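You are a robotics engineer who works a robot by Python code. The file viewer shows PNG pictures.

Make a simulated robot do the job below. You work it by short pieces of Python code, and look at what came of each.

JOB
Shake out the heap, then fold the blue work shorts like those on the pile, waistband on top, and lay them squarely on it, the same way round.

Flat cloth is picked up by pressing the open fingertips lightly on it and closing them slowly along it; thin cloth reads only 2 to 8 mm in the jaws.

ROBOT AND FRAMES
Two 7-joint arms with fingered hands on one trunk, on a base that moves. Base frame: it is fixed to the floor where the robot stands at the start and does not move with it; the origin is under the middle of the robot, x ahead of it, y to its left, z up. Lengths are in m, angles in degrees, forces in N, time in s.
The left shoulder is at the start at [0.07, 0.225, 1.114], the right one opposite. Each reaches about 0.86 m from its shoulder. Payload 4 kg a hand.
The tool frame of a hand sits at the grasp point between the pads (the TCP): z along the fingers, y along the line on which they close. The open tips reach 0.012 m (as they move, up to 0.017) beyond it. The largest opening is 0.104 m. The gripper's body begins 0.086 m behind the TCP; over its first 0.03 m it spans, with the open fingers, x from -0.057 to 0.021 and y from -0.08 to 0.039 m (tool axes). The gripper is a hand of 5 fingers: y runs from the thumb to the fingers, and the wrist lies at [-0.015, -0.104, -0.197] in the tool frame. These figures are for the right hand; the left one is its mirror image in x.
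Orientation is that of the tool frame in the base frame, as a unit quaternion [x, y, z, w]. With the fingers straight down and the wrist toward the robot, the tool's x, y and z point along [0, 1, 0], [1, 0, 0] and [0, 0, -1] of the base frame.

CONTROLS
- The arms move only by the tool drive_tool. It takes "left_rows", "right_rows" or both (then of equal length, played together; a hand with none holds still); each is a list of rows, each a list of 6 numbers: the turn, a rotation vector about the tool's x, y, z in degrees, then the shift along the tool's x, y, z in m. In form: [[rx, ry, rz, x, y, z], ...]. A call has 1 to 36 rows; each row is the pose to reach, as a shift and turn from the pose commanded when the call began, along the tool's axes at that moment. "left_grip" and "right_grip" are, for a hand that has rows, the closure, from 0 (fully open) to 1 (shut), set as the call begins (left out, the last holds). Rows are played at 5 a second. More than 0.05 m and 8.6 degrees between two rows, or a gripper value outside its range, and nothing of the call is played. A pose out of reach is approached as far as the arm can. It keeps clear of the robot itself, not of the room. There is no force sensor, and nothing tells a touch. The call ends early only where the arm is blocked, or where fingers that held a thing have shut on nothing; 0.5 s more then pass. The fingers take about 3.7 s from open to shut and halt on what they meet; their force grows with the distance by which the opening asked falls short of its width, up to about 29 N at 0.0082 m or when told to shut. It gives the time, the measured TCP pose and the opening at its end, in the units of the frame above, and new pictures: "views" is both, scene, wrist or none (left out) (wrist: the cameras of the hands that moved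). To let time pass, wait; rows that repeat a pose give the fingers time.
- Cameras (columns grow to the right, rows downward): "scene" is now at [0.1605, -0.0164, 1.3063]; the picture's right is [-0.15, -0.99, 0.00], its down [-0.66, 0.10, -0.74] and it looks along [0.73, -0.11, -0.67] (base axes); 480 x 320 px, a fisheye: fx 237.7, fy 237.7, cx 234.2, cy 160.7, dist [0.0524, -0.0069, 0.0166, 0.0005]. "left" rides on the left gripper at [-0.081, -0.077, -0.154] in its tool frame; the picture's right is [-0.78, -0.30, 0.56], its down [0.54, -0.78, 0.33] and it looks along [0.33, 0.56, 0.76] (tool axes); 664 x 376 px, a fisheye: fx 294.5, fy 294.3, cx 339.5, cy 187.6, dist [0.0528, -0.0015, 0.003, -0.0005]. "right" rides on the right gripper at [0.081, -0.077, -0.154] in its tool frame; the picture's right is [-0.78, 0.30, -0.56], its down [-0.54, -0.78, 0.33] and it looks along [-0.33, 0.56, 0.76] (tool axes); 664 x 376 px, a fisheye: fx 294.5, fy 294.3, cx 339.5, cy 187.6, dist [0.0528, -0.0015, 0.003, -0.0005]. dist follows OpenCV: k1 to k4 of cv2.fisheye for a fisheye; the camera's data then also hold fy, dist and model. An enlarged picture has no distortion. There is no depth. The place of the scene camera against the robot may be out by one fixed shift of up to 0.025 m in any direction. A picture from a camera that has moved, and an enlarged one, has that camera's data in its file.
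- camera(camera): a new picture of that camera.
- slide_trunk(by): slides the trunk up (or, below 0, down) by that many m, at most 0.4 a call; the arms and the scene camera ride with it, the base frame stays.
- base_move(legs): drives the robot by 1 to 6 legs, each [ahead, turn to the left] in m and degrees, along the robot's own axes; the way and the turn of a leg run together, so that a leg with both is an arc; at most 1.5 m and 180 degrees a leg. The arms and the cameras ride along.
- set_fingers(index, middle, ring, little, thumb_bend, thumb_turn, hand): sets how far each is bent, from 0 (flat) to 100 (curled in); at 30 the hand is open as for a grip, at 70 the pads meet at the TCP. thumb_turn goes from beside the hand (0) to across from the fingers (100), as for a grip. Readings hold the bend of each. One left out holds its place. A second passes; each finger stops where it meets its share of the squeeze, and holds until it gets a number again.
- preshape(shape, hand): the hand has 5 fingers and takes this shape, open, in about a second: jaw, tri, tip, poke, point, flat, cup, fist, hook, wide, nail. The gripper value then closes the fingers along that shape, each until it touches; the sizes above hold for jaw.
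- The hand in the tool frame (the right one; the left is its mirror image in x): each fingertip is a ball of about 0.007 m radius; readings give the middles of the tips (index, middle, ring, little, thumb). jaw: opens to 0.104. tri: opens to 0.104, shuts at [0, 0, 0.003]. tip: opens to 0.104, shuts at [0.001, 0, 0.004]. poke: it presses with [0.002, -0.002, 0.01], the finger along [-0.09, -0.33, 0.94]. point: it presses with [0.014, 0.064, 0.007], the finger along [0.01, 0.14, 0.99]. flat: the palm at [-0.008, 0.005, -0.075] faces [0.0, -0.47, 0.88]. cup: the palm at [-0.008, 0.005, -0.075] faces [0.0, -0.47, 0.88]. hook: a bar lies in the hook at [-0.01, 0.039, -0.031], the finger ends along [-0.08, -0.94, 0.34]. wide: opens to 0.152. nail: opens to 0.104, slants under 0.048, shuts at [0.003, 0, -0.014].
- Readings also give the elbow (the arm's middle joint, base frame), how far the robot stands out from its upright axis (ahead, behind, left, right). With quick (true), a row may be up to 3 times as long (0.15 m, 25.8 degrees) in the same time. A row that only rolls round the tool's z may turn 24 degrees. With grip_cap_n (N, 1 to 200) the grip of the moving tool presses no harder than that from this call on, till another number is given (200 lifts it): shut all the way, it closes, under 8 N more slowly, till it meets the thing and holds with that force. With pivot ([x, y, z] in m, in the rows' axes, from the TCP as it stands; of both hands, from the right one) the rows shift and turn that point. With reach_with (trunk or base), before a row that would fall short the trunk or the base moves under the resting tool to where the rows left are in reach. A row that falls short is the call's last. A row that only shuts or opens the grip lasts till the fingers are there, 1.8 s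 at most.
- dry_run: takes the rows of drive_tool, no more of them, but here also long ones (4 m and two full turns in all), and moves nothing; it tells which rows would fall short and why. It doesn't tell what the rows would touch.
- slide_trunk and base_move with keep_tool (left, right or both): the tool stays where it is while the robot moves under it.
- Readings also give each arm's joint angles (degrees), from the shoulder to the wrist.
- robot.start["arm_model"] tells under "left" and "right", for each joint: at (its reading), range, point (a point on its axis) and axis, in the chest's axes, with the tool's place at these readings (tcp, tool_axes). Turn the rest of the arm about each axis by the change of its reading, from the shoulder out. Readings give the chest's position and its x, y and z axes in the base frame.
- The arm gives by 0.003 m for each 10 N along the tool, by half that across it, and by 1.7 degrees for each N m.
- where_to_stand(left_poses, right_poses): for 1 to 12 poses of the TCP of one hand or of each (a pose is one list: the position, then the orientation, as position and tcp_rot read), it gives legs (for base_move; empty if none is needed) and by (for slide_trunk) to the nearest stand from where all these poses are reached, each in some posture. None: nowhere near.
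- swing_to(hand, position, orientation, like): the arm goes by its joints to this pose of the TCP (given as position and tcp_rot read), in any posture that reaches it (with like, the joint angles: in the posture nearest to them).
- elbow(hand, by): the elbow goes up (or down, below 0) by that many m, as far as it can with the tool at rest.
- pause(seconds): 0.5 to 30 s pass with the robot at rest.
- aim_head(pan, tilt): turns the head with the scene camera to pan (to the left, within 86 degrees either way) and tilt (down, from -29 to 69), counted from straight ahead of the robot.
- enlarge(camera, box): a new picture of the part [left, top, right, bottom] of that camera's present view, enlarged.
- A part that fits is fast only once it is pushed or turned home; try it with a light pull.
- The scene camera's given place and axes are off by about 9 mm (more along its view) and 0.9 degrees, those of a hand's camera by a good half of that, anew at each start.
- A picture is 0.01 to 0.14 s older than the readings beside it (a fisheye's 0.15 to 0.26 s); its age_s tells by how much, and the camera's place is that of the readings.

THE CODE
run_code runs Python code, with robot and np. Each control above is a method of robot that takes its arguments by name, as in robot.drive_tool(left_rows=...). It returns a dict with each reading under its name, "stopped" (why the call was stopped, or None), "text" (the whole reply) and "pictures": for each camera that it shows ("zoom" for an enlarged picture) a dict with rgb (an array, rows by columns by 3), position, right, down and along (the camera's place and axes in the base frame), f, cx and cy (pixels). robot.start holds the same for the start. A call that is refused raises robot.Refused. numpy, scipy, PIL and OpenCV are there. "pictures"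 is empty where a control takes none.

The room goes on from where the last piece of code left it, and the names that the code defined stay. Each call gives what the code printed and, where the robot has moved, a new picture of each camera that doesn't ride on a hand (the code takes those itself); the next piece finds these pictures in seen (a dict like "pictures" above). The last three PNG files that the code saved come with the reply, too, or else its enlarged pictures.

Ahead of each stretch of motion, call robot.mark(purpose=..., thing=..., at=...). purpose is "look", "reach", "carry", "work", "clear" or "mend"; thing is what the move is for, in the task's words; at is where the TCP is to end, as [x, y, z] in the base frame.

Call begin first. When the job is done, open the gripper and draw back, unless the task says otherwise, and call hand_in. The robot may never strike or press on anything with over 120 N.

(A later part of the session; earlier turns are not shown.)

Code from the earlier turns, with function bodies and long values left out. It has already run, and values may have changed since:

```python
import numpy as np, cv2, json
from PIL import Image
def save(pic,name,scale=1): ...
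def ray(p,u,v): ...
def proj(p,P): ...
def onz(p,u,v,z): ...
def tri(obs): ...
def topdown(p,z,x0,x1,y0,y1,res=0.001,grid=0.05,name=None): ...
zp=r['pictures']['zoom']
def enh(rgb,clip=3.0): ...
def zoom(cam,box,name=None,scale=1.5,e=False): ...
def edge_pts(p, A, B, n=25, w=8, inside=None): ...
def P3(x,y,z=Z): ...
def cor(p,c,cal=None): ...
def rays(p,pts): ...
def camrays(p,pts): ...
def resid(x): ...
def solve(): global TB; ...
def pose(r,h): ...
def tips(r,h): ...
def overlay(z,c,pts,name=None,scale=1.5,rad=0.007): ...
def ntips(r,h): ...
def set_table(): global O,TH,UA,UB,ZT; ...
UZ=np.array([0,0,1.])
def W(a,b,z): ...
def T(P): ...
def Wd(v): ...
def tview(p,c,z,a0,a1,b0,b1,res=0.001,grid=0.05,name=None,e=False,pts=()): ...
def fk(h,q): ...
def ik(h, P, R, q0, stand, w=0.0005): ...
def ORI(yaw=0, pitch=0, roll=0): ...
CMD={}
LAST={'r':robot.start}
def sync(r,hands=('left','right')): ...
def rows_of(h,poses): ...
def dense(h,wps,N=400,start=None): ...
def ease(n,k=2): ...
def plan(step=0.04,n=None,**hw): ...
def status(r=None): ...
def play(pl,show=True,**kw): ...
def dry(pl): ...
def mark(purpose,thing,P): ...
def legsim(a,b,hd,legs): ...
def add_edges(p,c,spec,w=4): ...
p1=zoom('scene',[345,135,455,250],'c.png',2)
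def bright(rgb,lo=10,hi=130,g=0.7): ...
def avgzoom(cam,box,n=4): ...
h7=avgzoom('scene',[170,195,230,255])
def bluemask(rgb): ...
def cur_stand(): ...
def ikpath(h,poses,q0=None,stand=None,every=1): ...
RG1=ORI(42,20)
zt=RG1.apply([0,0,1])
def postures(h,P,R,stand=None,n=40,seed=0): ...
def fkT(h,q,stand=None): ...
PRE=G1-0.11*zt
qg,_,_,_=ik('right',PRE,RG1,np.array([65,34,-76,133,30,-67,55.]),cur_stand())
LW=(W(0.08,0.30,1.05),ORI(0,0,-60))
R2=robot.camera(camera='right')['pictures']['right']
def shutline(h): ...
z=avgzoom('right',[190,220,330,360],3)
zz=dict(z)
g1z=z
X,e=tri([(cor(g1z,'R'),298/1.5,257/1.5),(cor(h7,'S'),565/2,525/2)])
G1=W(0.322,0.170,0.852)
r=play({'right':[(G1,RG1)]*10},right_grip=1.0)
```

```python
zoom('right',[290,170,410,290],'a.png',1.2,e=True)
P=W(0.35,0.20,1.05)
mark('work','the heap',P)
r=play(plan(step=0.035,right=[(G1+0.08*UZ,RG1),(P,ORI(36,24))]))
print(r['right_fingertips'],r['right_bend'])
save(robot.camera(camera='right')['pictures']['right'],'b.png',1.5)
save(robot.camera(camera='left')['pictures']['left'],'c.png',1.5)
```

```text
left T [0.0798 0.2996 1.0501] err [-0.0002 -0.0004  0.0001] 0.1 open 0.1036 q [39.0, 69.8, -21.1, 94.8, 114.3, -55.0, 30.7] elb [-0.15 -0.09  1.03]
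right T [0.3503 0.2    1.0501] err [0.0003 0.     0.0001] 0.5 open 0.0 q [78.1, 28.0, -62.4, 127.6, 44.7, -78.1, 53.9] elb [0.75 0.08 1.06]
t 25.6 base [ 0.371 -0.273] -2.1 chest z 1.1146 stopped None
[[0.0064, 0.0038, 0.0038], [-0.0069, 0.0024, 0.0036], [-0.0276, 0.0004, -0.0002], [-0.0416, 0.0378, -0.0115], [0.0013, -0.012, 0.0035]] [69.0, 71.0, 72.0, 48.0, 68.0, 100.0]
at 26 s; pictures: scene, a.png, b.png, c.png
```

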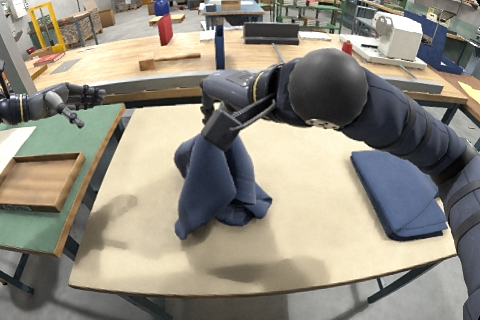

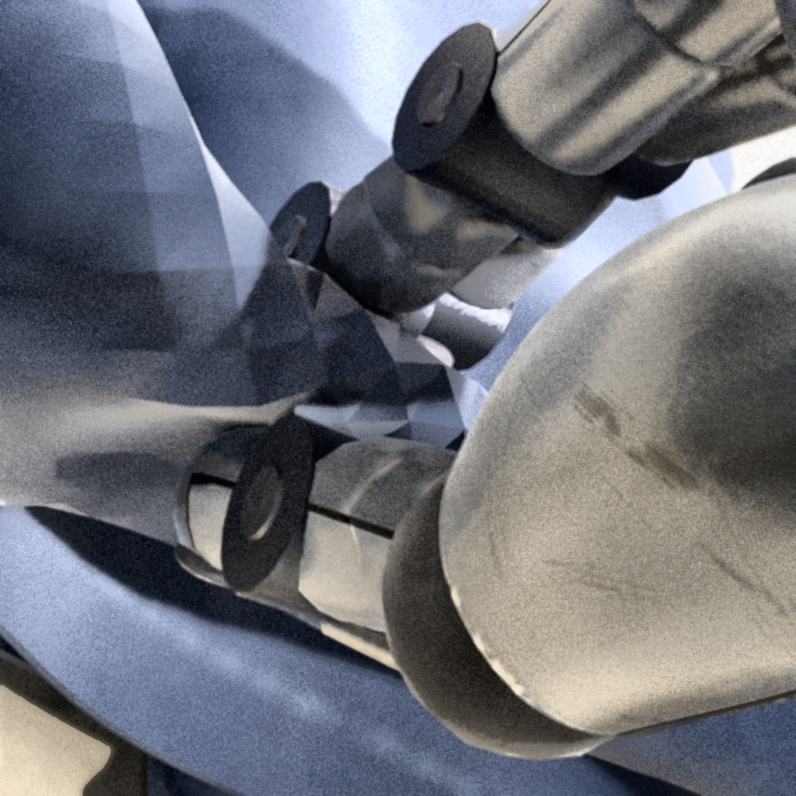

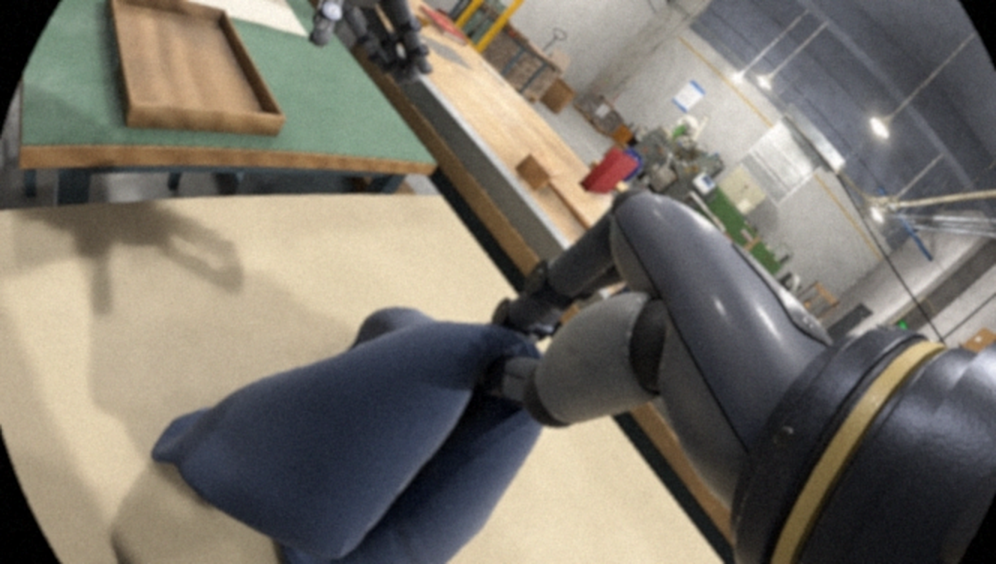

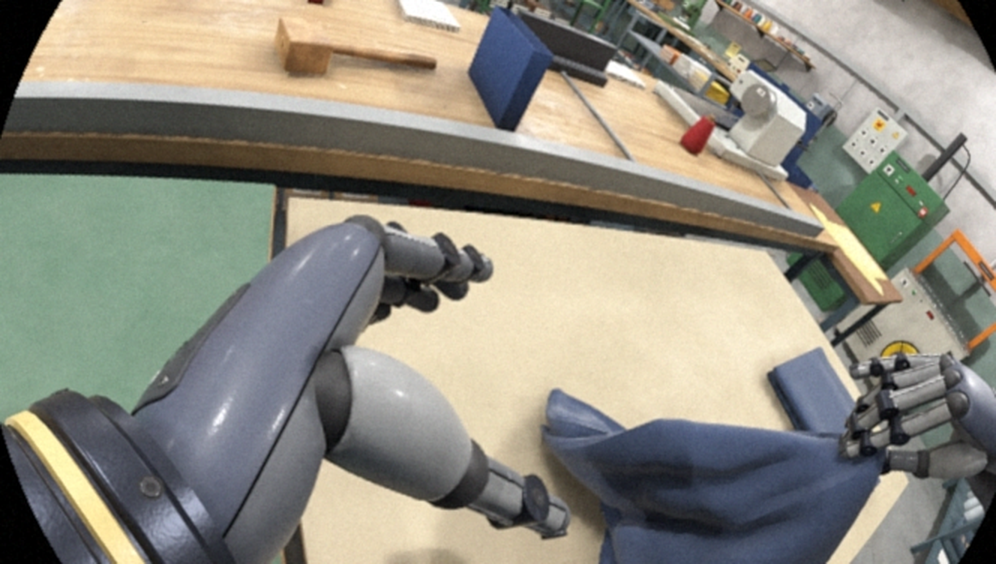

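```python
P=W(0.42,0.27,1.46); RH=ORI(25,40)
mark('work','the heap',P)
pl=plan(step=0.045,right=[(W(0.39,0.24,1.25),ORI(30,32)),(P,RH)])
r=play(pl)
r=robot.aim_head(pan=-3,tilt=22); LAST['r']=r
S2=r['pictures']['scene']; save(S2,'a.png',2)
save(robot.camera(camera='right')['pictures']['right'],'b.png',1.5)
save(robot.camera(camera='left')['pictures']['left'],'c.png',1.5)
```

```text
left T [0.0798 0.3    1.0499] err [-0.0002 -0.     -0.0001] 0.1 open 0.1036 q [39.2, 69.8, -21.1, 94.8, 114.2, -55.1, 30.8] elb [-0.15 -0.09  1.03]
right T [0.4196 0.2707 1.4603] err [-0.0004  0.0007  0.0003] 0.2 open 0.0 q [119.8, 16.3, -44.1, 75.2, 61.1, -84.4, 30.1] elb [0.69 0.06 1.29]
t 29.1 base [ 0.371 -0.273] -2.1 chest z 1.1137 stopped None
at 31 s; pictures: scene, a.png, b.png, c.png
```

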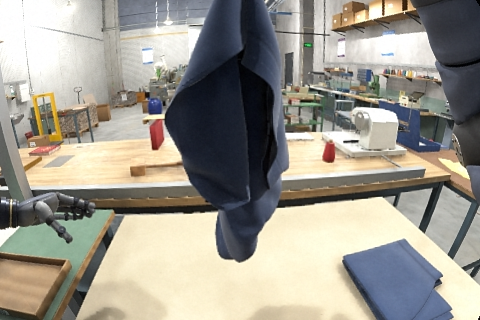

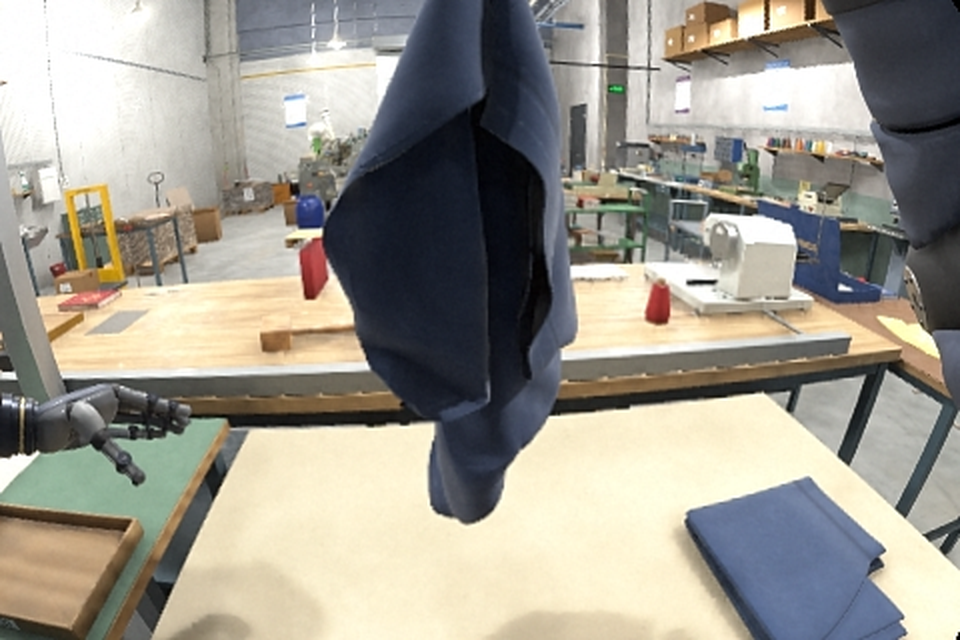

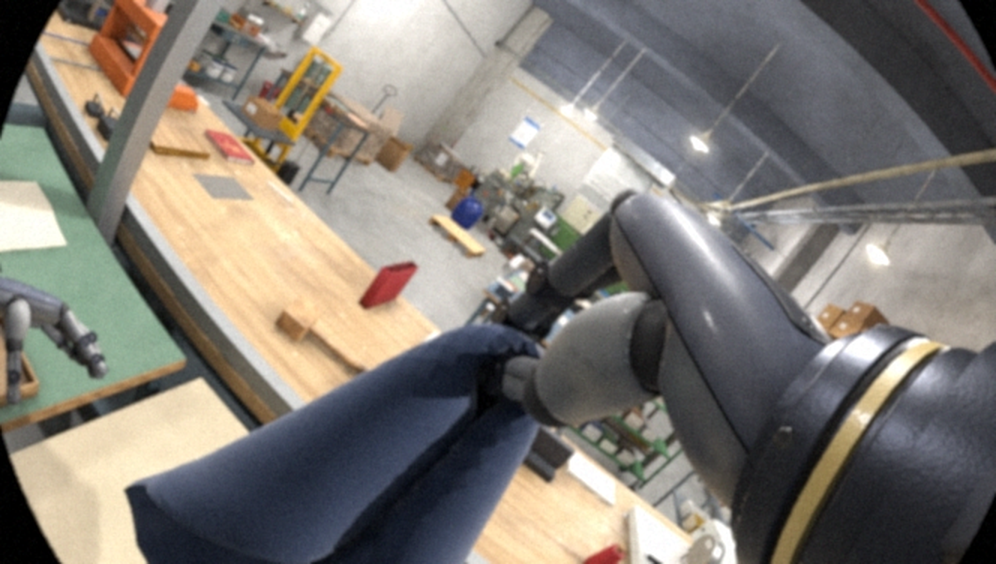

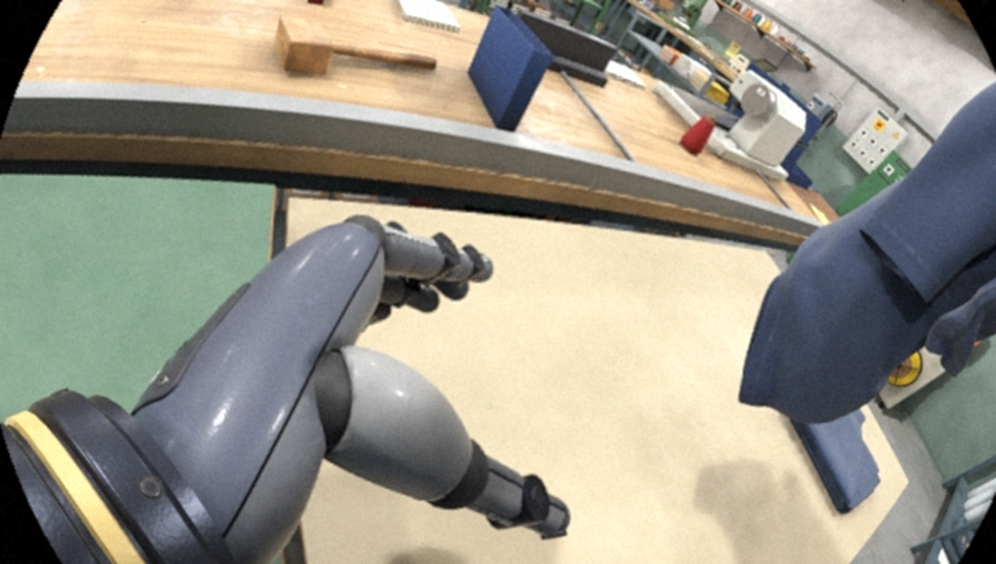

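```python
def bz(cam,box,name,scale=2,n=3,lo=5,hi=140,g=0.7):
    z=avgzoom(cam,box,n); save({'rgb':bright(z['rgb'],lo,hi,g)},name,scale); return z
k1=bz('scene',[150,0,310,150],'a.png'); k2=bz('scene',[160,125,310,275],'b.png'); k3=bz('left',[485,60,664,300],'c.png',1.5,hi=170)
```

```text
at 36 s; pictures: a.png, b.png, c.png
```

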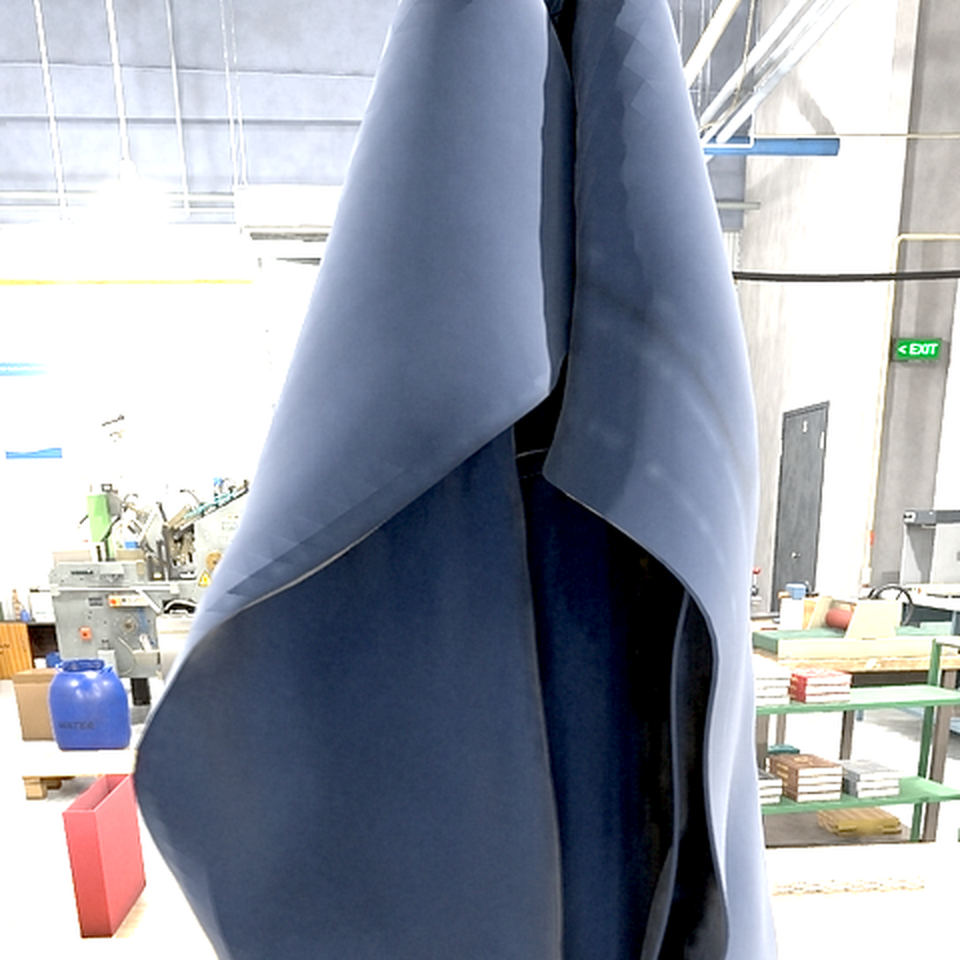

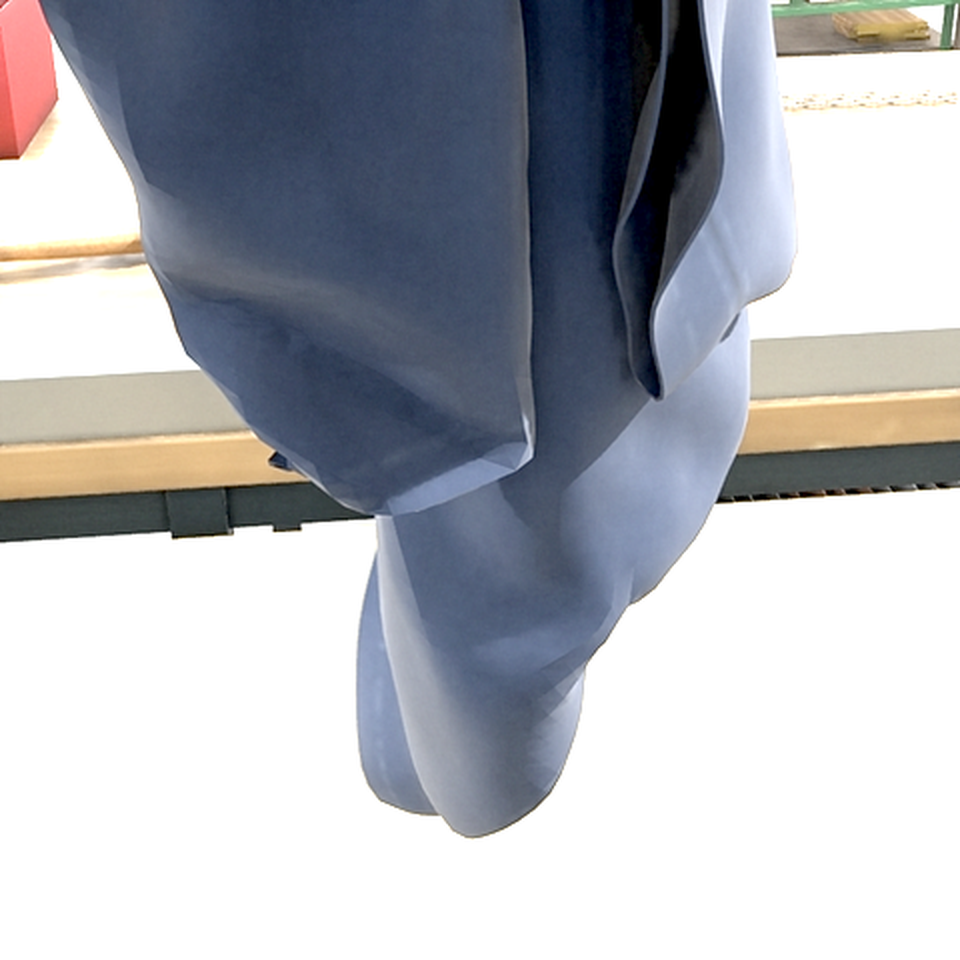

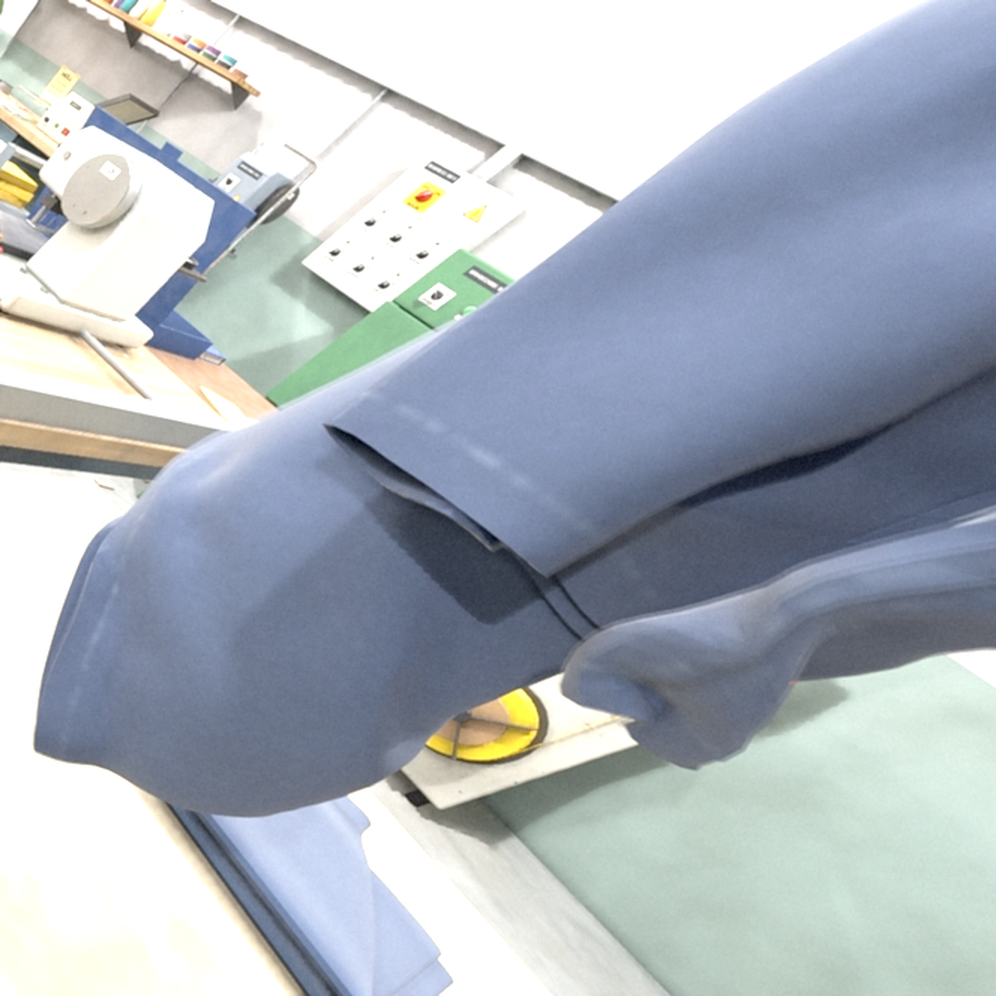

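```python
P,R=CMD['right']
mark('work','the heap',P)
dz=[0.04,-0.07,0.05,-0.07,0.05,-0.07,0,0]
pl={'right':[(P+d*UZ,R) for d in dz]}
r=play(pl,quick=True)
r=robot.pause(seconds=1.5); LAST['r']=r
S2=robot.camera(camera='scene')['pictures']['scene']
k1=bz('scene',[110,0,370,290],'a.png'); k2=bz('scene',[160,125,310,275],'b.png'); k3=bz('left',[485,60,664,300],'c.png',1.5,hi=170)
```

```text
left T [0.08   0.2999 1.0504] err [-0.     -0.0001  0.0004] 0.1 open 0.1036 q [39.3, 69.8, -21.1, 94.8, 114.2, -55.1, 30.9] elb [-0.15 -0.09  1.03]
right T [0.42   0.2701 1.4594] err [-0.      0.0001 -0.0006] 0.2 open 0.0 q [120.2, 16.9, -45.2, 75.6, 61.9, -83.7, 30.7] elb [0.69 0.05 1.29]
t 39.4 base [ 0.371 -0.273] -2.1 chest z 1.1137 stopped None
at 42 s; pictures: scene, a.png, b.png, c.png
```

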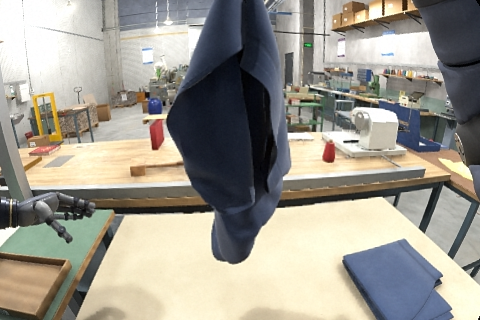

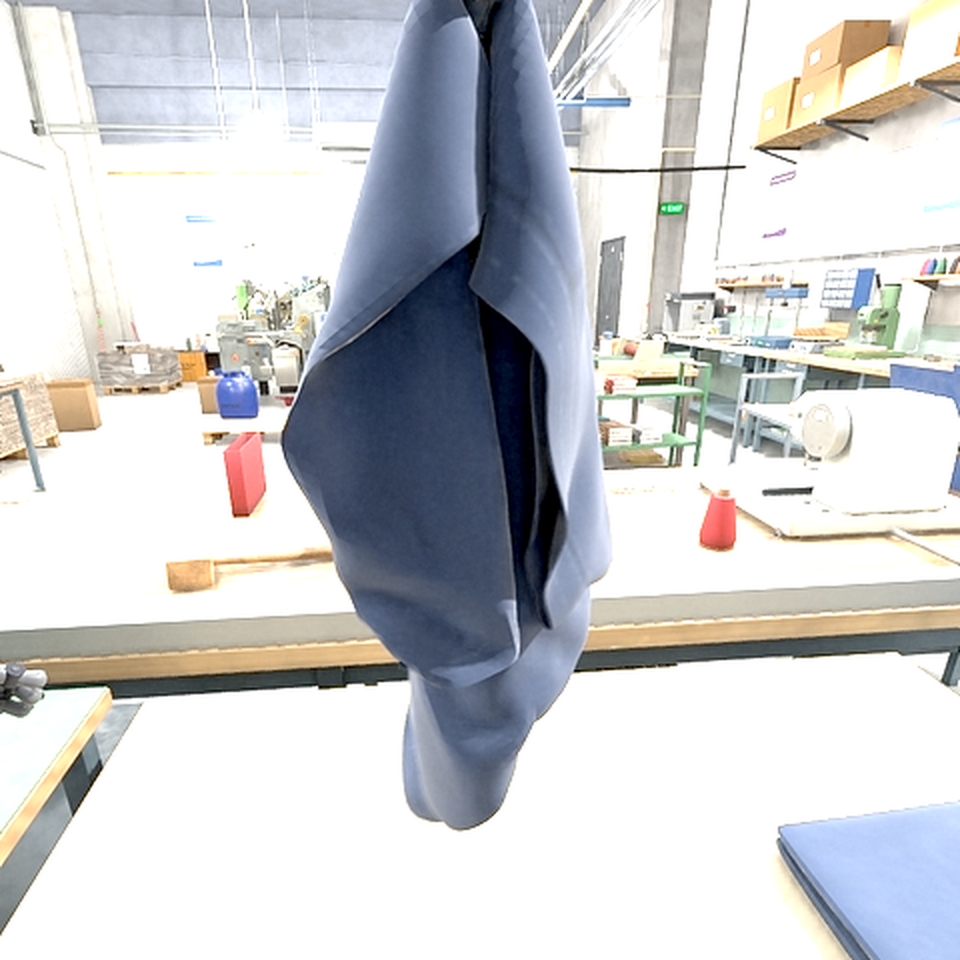

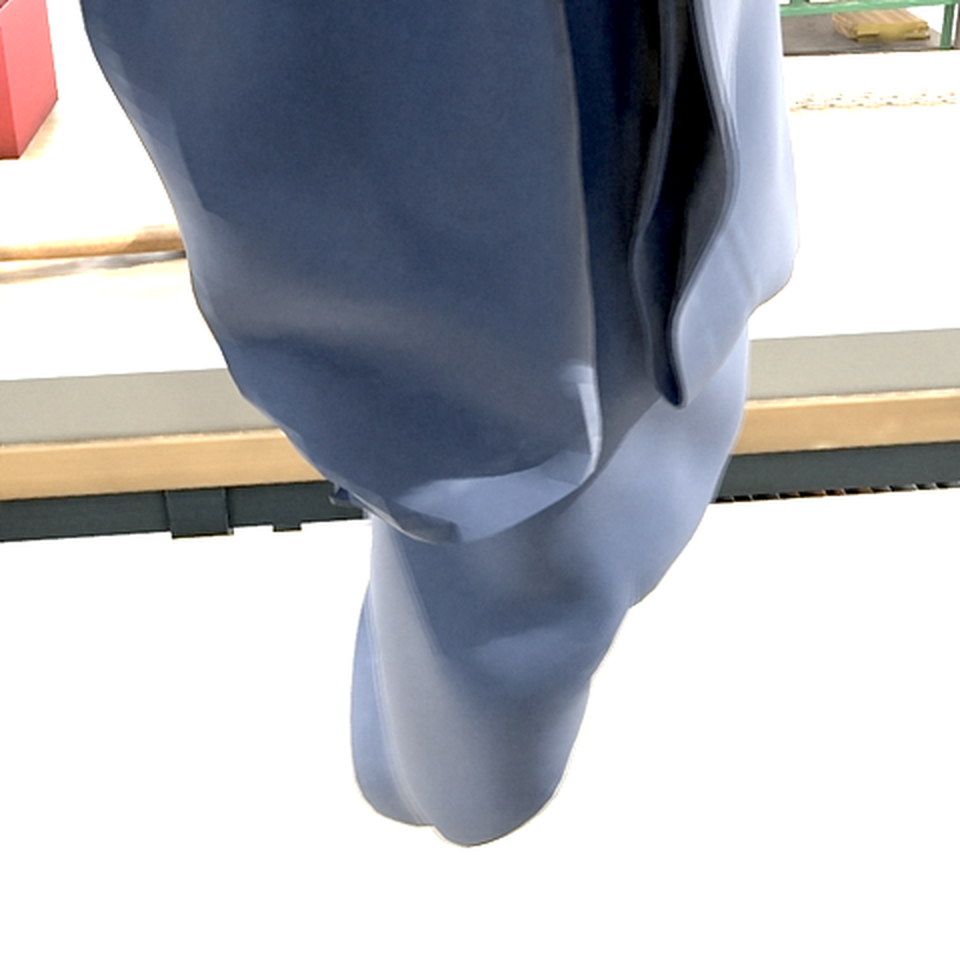

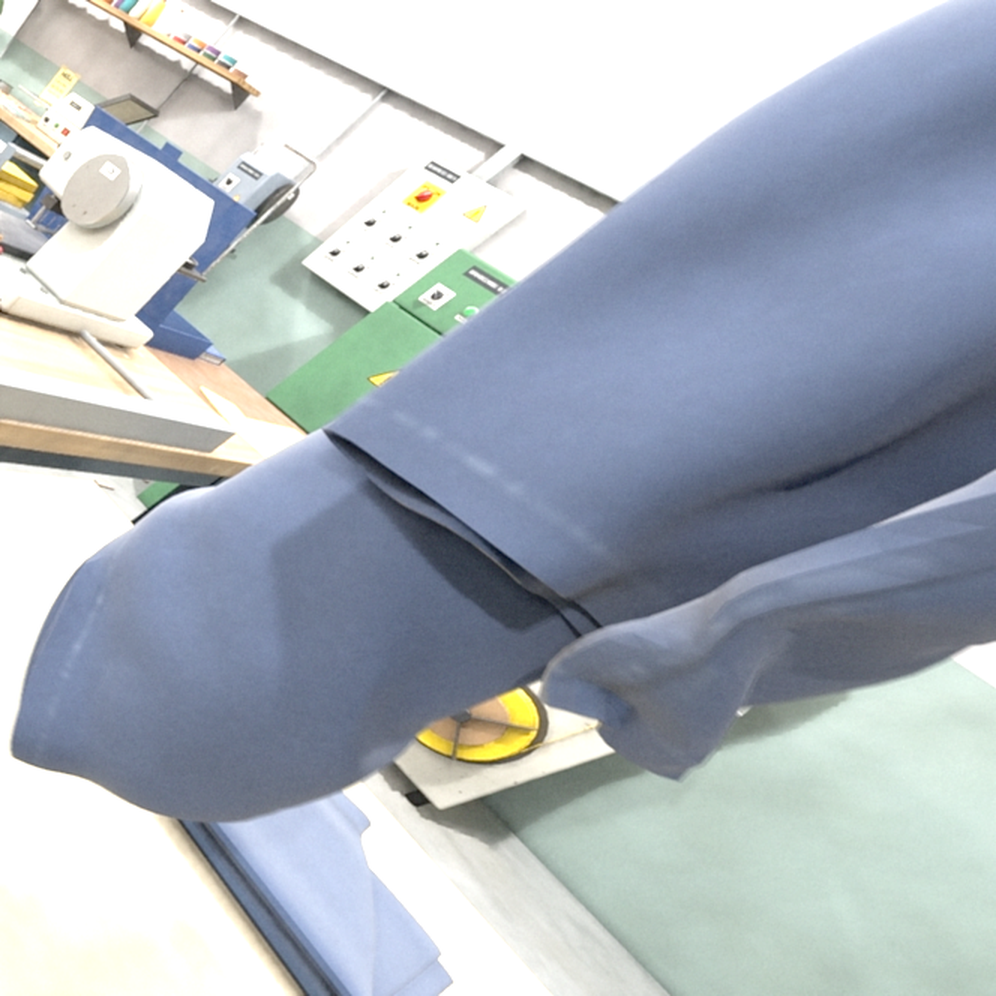

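```python
def t2(o): 
    X,e=tri([(cor(p,c),u/s-.5,v/s-.5) for p,c,u,v,s in o]); print(T(X).round(3),e); return X
def epi(pa,ca,u,v,s,pb,cb,name,sb=1.5,d=(0.15,0.8)):
    q=cor(pa,ca); dd=ray(q,u/s-.5,v/s-.5); return [q['position']+dd*t for t in np.arange(d[0],d[1],0.01)]
t2([(k2,'S',600,465,2),(k3,'L',680,778,1.5)])
t2([(k2,'S',445,543,2),(k3,'L',545,690,1.5)])
t2([(k2,'S',333,497,2),(k3,'L',325,430,1.5)])
t2([(k2,'S',470,845,2),(k3,'L',200,822,1.5)])
t2([(k2,'S',380,815,2),(k3,'L',12,755,1.5)])
k4=bz('scene',[185,165,260,225],'a.png',lo=10,hi=110); k5=bz('left',[600,180,664,262],'b.png',1.5,hi=150)
save(robot.camera(camera='right')['pictures']['right'],'c.png',1.5)
```

```text
[0.438 0.203 1.135] [0.0119, 0.0119]
[0.402 0.231 1.118] [0.0071, 0.0071]
[0.367 0.319 1.115] [0.0377, 0.0377]
[0.406 0.237 0.991] [0.0009, 0.0009]
[0.378 0.298 0.943] [0.0025, 0.0025]
at 46 s; pictures: a.png, b.png, c.png
```

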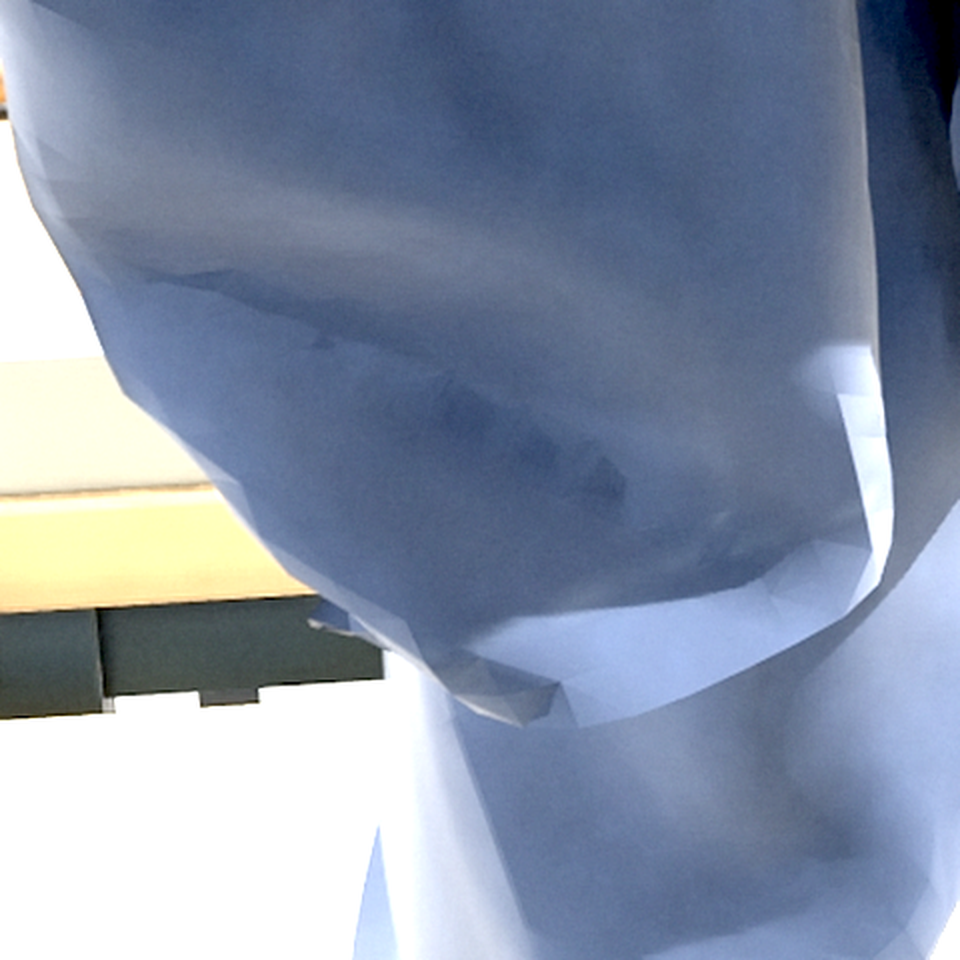

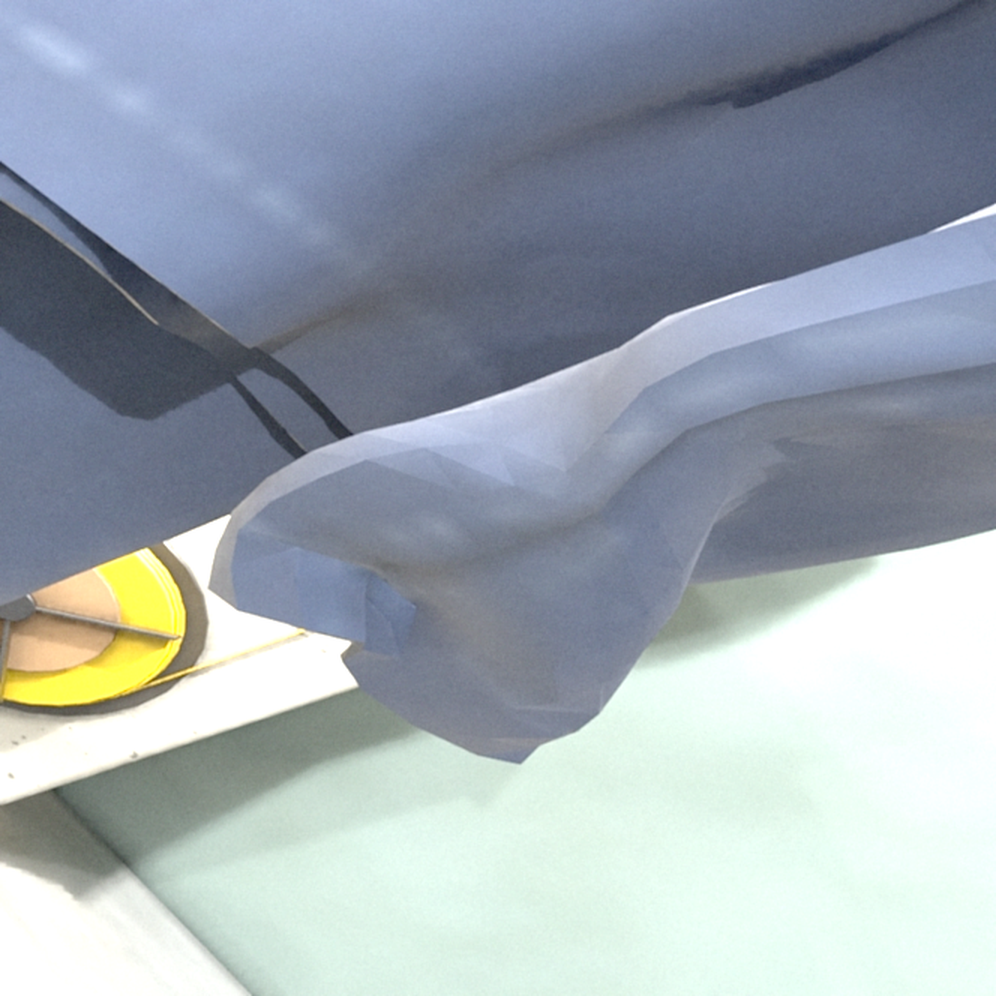

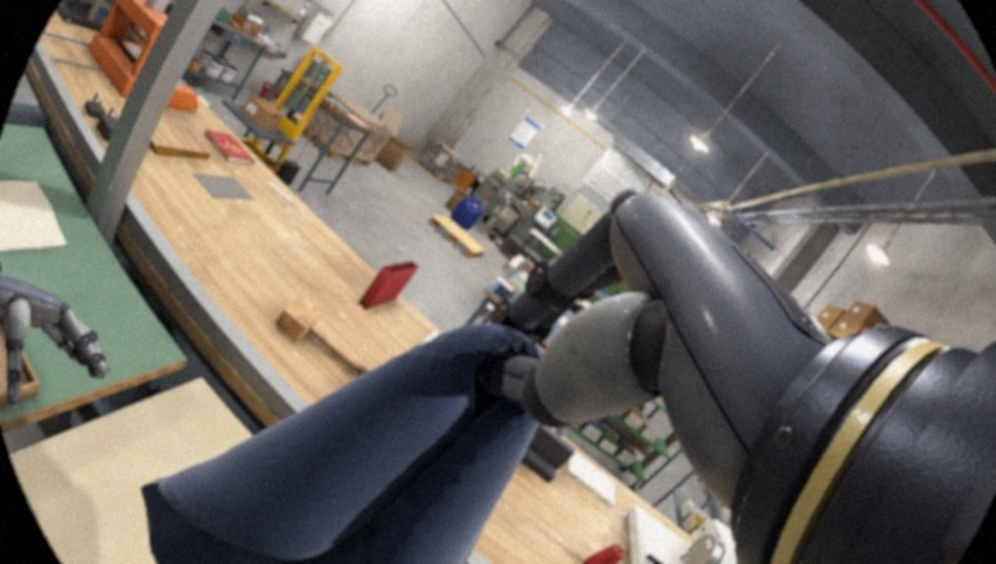

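```python
k6=avgzoom('scene',[195,205,275,275],3); k7=avgzoom('left',[485,165,590,290],3)
def epiline(im,pb,cb,pa,ca,u,v,sa,sb,col,lab):
    q=cor(pa,ca); dd=ray(q,u/sa-.5,v/sa-.5); P=np.array([q['position']+dd*t for t in np.arange(0.15,0.9,0.01)])
    uv=((proj(cor(pb,cb),P)+.5)*sb); uv=uv[np.abs(uv).max(1)<5000].astype(np.int32); cv2.polylines(im,[uv],False,col,1)
    ok=uv[(uv[:,0]>20)&(uv[:,0]<im.shape[1]-20)&(uv[:,1]>20)&(uv[:,1]<im.shape[0]-20)]
    if len(ok): cv2.putText(im,lab,tuple(int(t) for t in ok[0]),0,0.7,col,2)
A_=cv2.resize(bright(k6['rgb'],10,170,0.8),None,fx=2,fy=2,interpolation=cv2.INTER_CUBIC); B_=cv2.resize(bright(k7['rgb'],10,190,0.8),None,fx=1.5,fy=1.5,interpolation=cv2.INTER_CUBIC)
for i,(u,v) in enumerate([(12,755),(30,665),(85,565),(135,520),(100,775),(200,822),(380,770),(325,430)]):
    epiline(A_,k6,'S',k3,'L',u,v,1.5,2,(255,0,0),str(i))
    q=cor(k3,'L'); uu=(proj(cor(k7,'L'),q['position']+ray(q,u/1.5-.5,v/1.5-.5))+.5)*1.5
    cv2.circle(B_,(int(uu[0]),int(uu[1])),5,(255,0,0),1); cv2.putText(B_,str(i),(int(uu[0])+6,int(uu[1])),0,0.7,(255,0,0),2)
Image.fromarray(A_).save('a.png'); Image.fromarray(B_).save('b.png')
```

```text
at 46 s; pictures: a.png, b.png
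```

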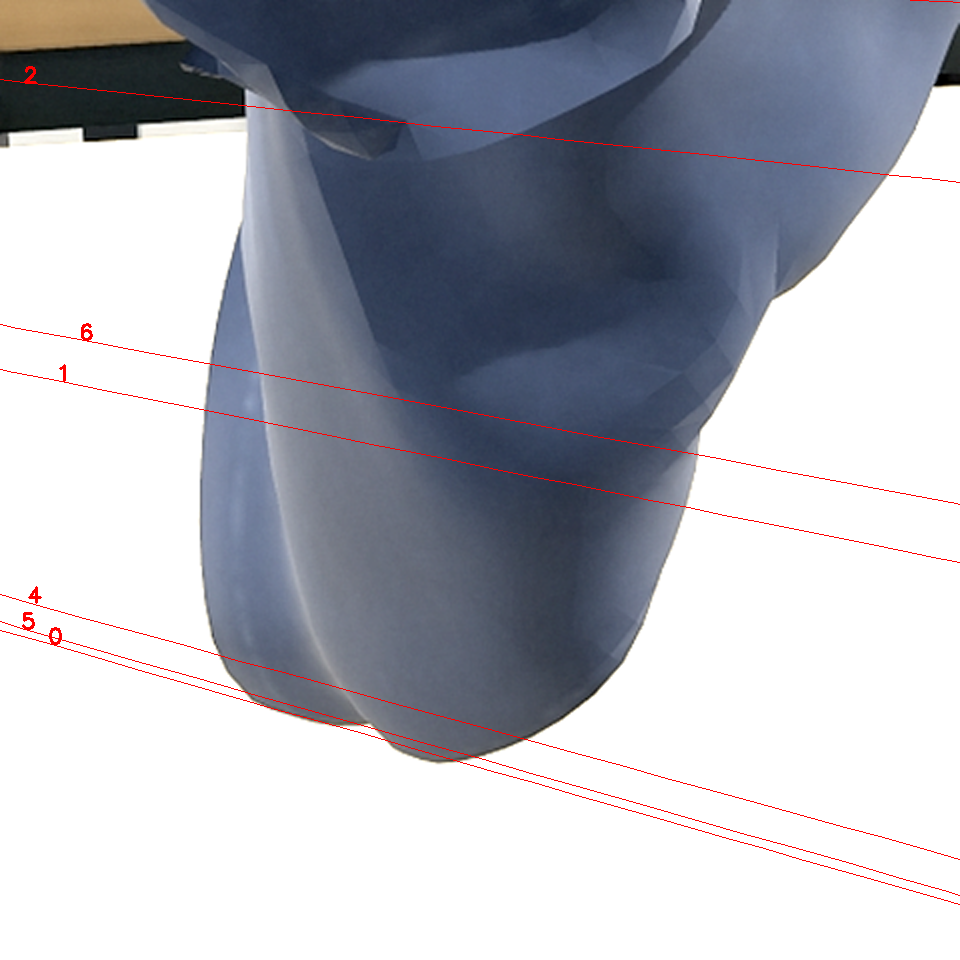

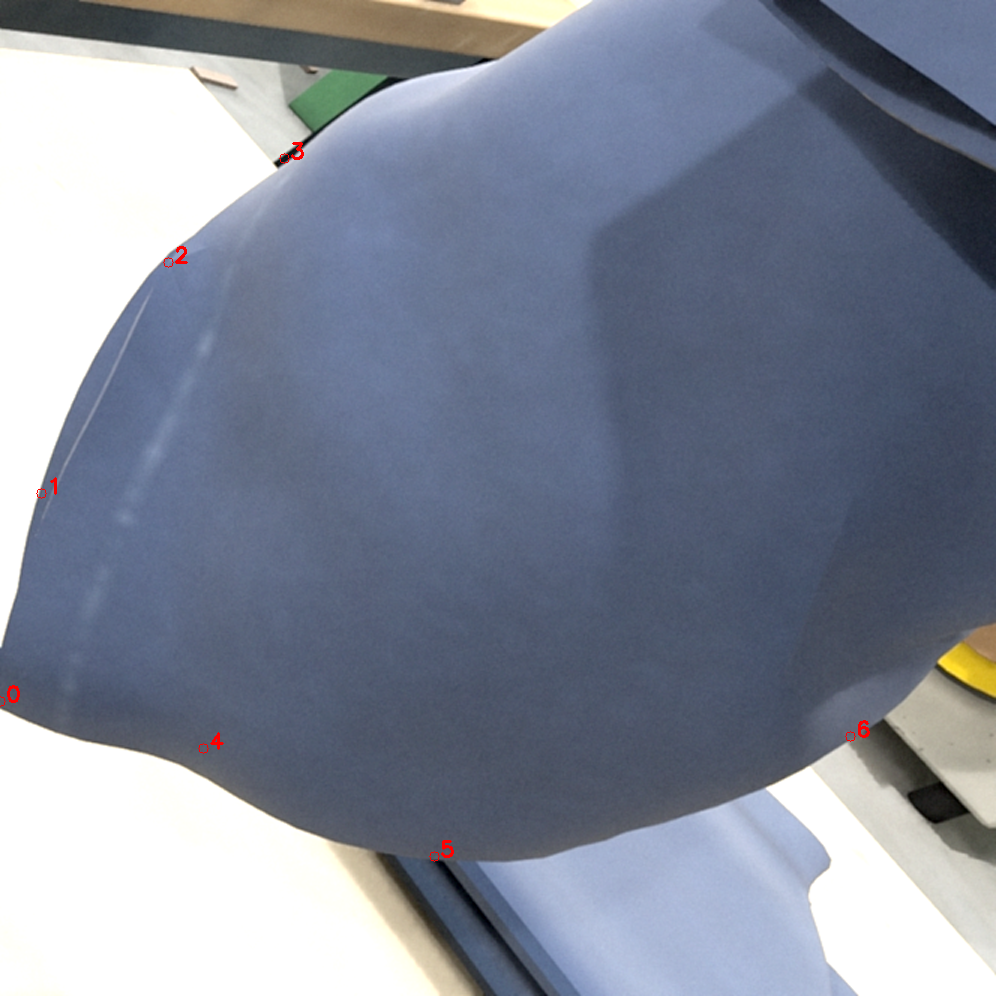

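```python
pts=[t2([(k6,'S',a,b,2),(k7,'L',c,d,1.5)]) for a,b,c,d in [(320,722,-8,705),(205,570,8,630),(205,410,42,492),(252,400,125,517),(235,545,92,598),(370,720,170,760),(440,760,435,858),(690,460,850,737)]]
Pp=T(np.array(pts[:6])); u,s_,vt=np.linalg.svd(Pp-Pp.mean(0)); print(vt[2],s_)
```

```text
[0.384 0.299 0.935] [0.0007, 0.0007]
[0.363 0.307 0.964] [0.0019, 0.0019]
[0.365 0.327 0.988] [0.0002, 0.0002]
[0.374 0.316 0.997] [0.0011, 0.0011]
[0.37  0.303 0.979] [0.002, 0.002]
[0.393 0.272 0.961] [0.0007, 0.0007]
[0.403 0.235 0.991] [0.0008, 0.0008]
[0.442 0.23  1.053] [0.0004, 0.0004]
[-0.86648929 -0.4989314   0.0162409 ] [0.06104799 0.03148544 0.01236846]
at 46 s; pictures: none, as the robot has not moved
```

```python
print('pile')
PC={}
for n,a,b in [('far-left top',(45,415),(35,208)),('far-right top',(380,279),(478,167)),('waist near',(714,413),(774,438)),('hem1',(843,545),(838,657)),('hem2',(868,578),(846,708)),('hem low',(857,628),(803,749)),('near-left top',(566,677),(358,673)),('near-left low',(535,728),(310,697)),('waist low',(718,457),(757,481))]:
    print(n,end=' '); PC[n]=T(t2([(zp,'S',a[0],a[1],2),(p1,'S',b[0],b[1],2)]))
Rn=robot.camera(camera='right')['pictures']['right']; Sn=robot.camera(camera='scene')['pictures']['scene']
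print('C'); t2([(Sn,'S',166.5,121,1),(Rn,'R',143,487,1.5)])
k8=bz('right',[60,230,370,376],'a.png',1.5,hi=150)
k9=bz('left',[560,40,664,260],'b.png',1.5,hi=170)
```

```text
pile
far-left top [0.736 0.351 0.834] [0.0015, 0.0015]
far-right top [1.009 0.377 0.825] [0.0007, 0.0007]
waist near [1.022 0.19  0.82 ] [0.0001, 0.0001]
hem1 [0.958 0.086 0.819] [0.0007, 0.0007]
hem2 [0.946 0.067 0.816] [0.0006, 0.0006]
hem low [0.934 0.058 0.8  ] [0.0004, 0.0004]
near-left top [0.755 0.085 0.828] [0.0001, 0.0001]
near-left low [0.748 0.085 0.806] [0.0001, 0.0001]
waist low [1.016 0.177 0.805] [0.0001, 0.0001]
C
[0.323 0.205 1.274] [0.0003, 0.0003]
at 46 s; pictures: a.png, b.png
```

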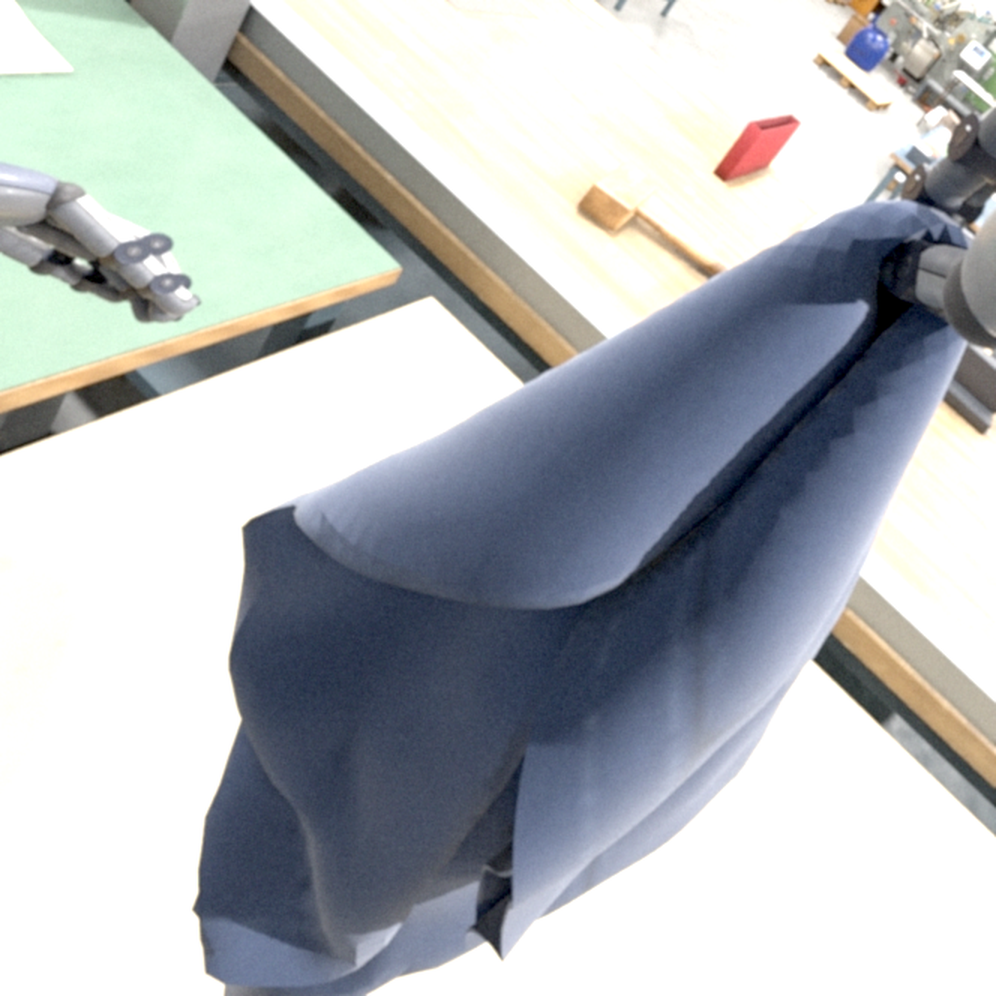

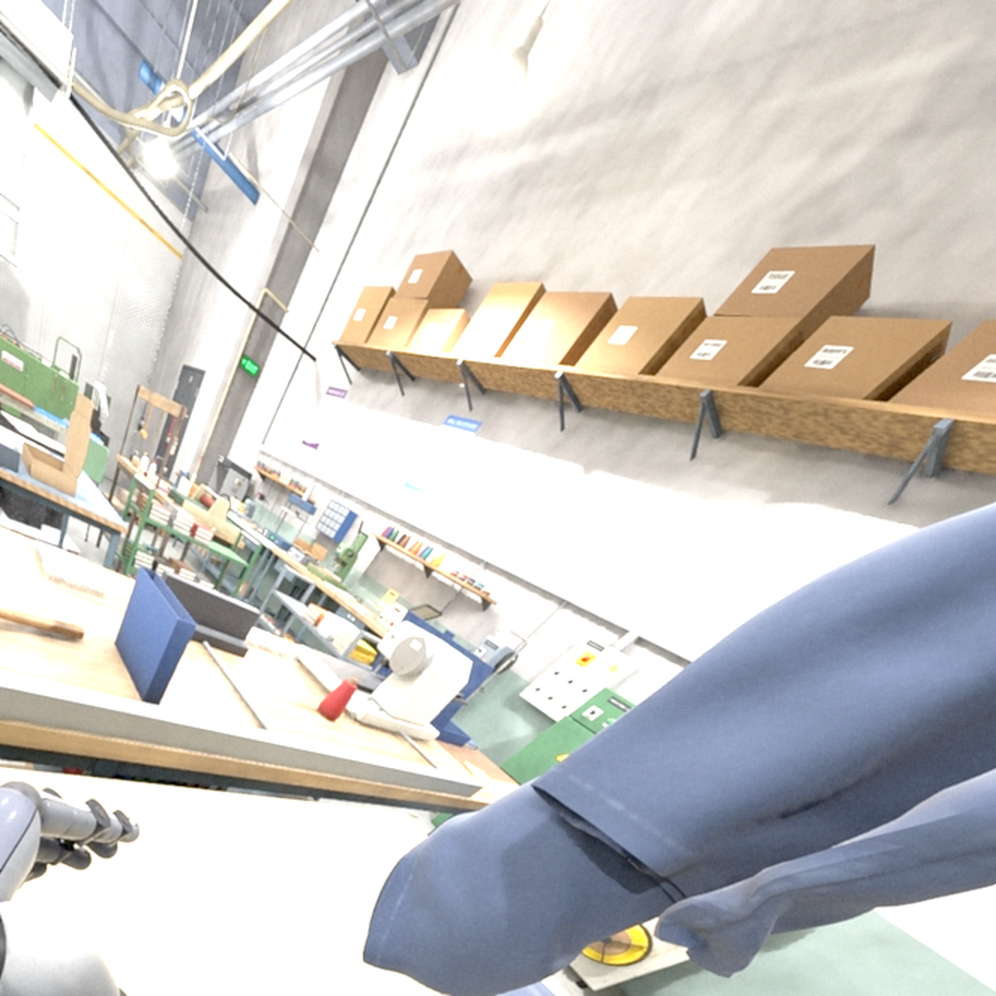

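```python
k4=avgzoom('scene',[170,140,265,225],3); k5=avgzoom('left',[585,165,664,262],3)
A_=cv2.resize(bright(k4['rgb'],10,110,0.8),None,fx=2,fy=2,interpolation=cv2.INTER_CUBIC); B_=cv2.resize(bright(k5['rgb'],20,160,0.8),None,fx=1.5,fy=1.5,interpolation=cv2.INTER_CUBIC)
Image.fromarray(A_).save('a.png'); Image.fromarray(B_).save('b.png')
k8=bz('right',[90,330,200,376],'c.png',1.5,hi=150)
```

```text
at 46 s; pictures: a.png, b.png, c.png
```

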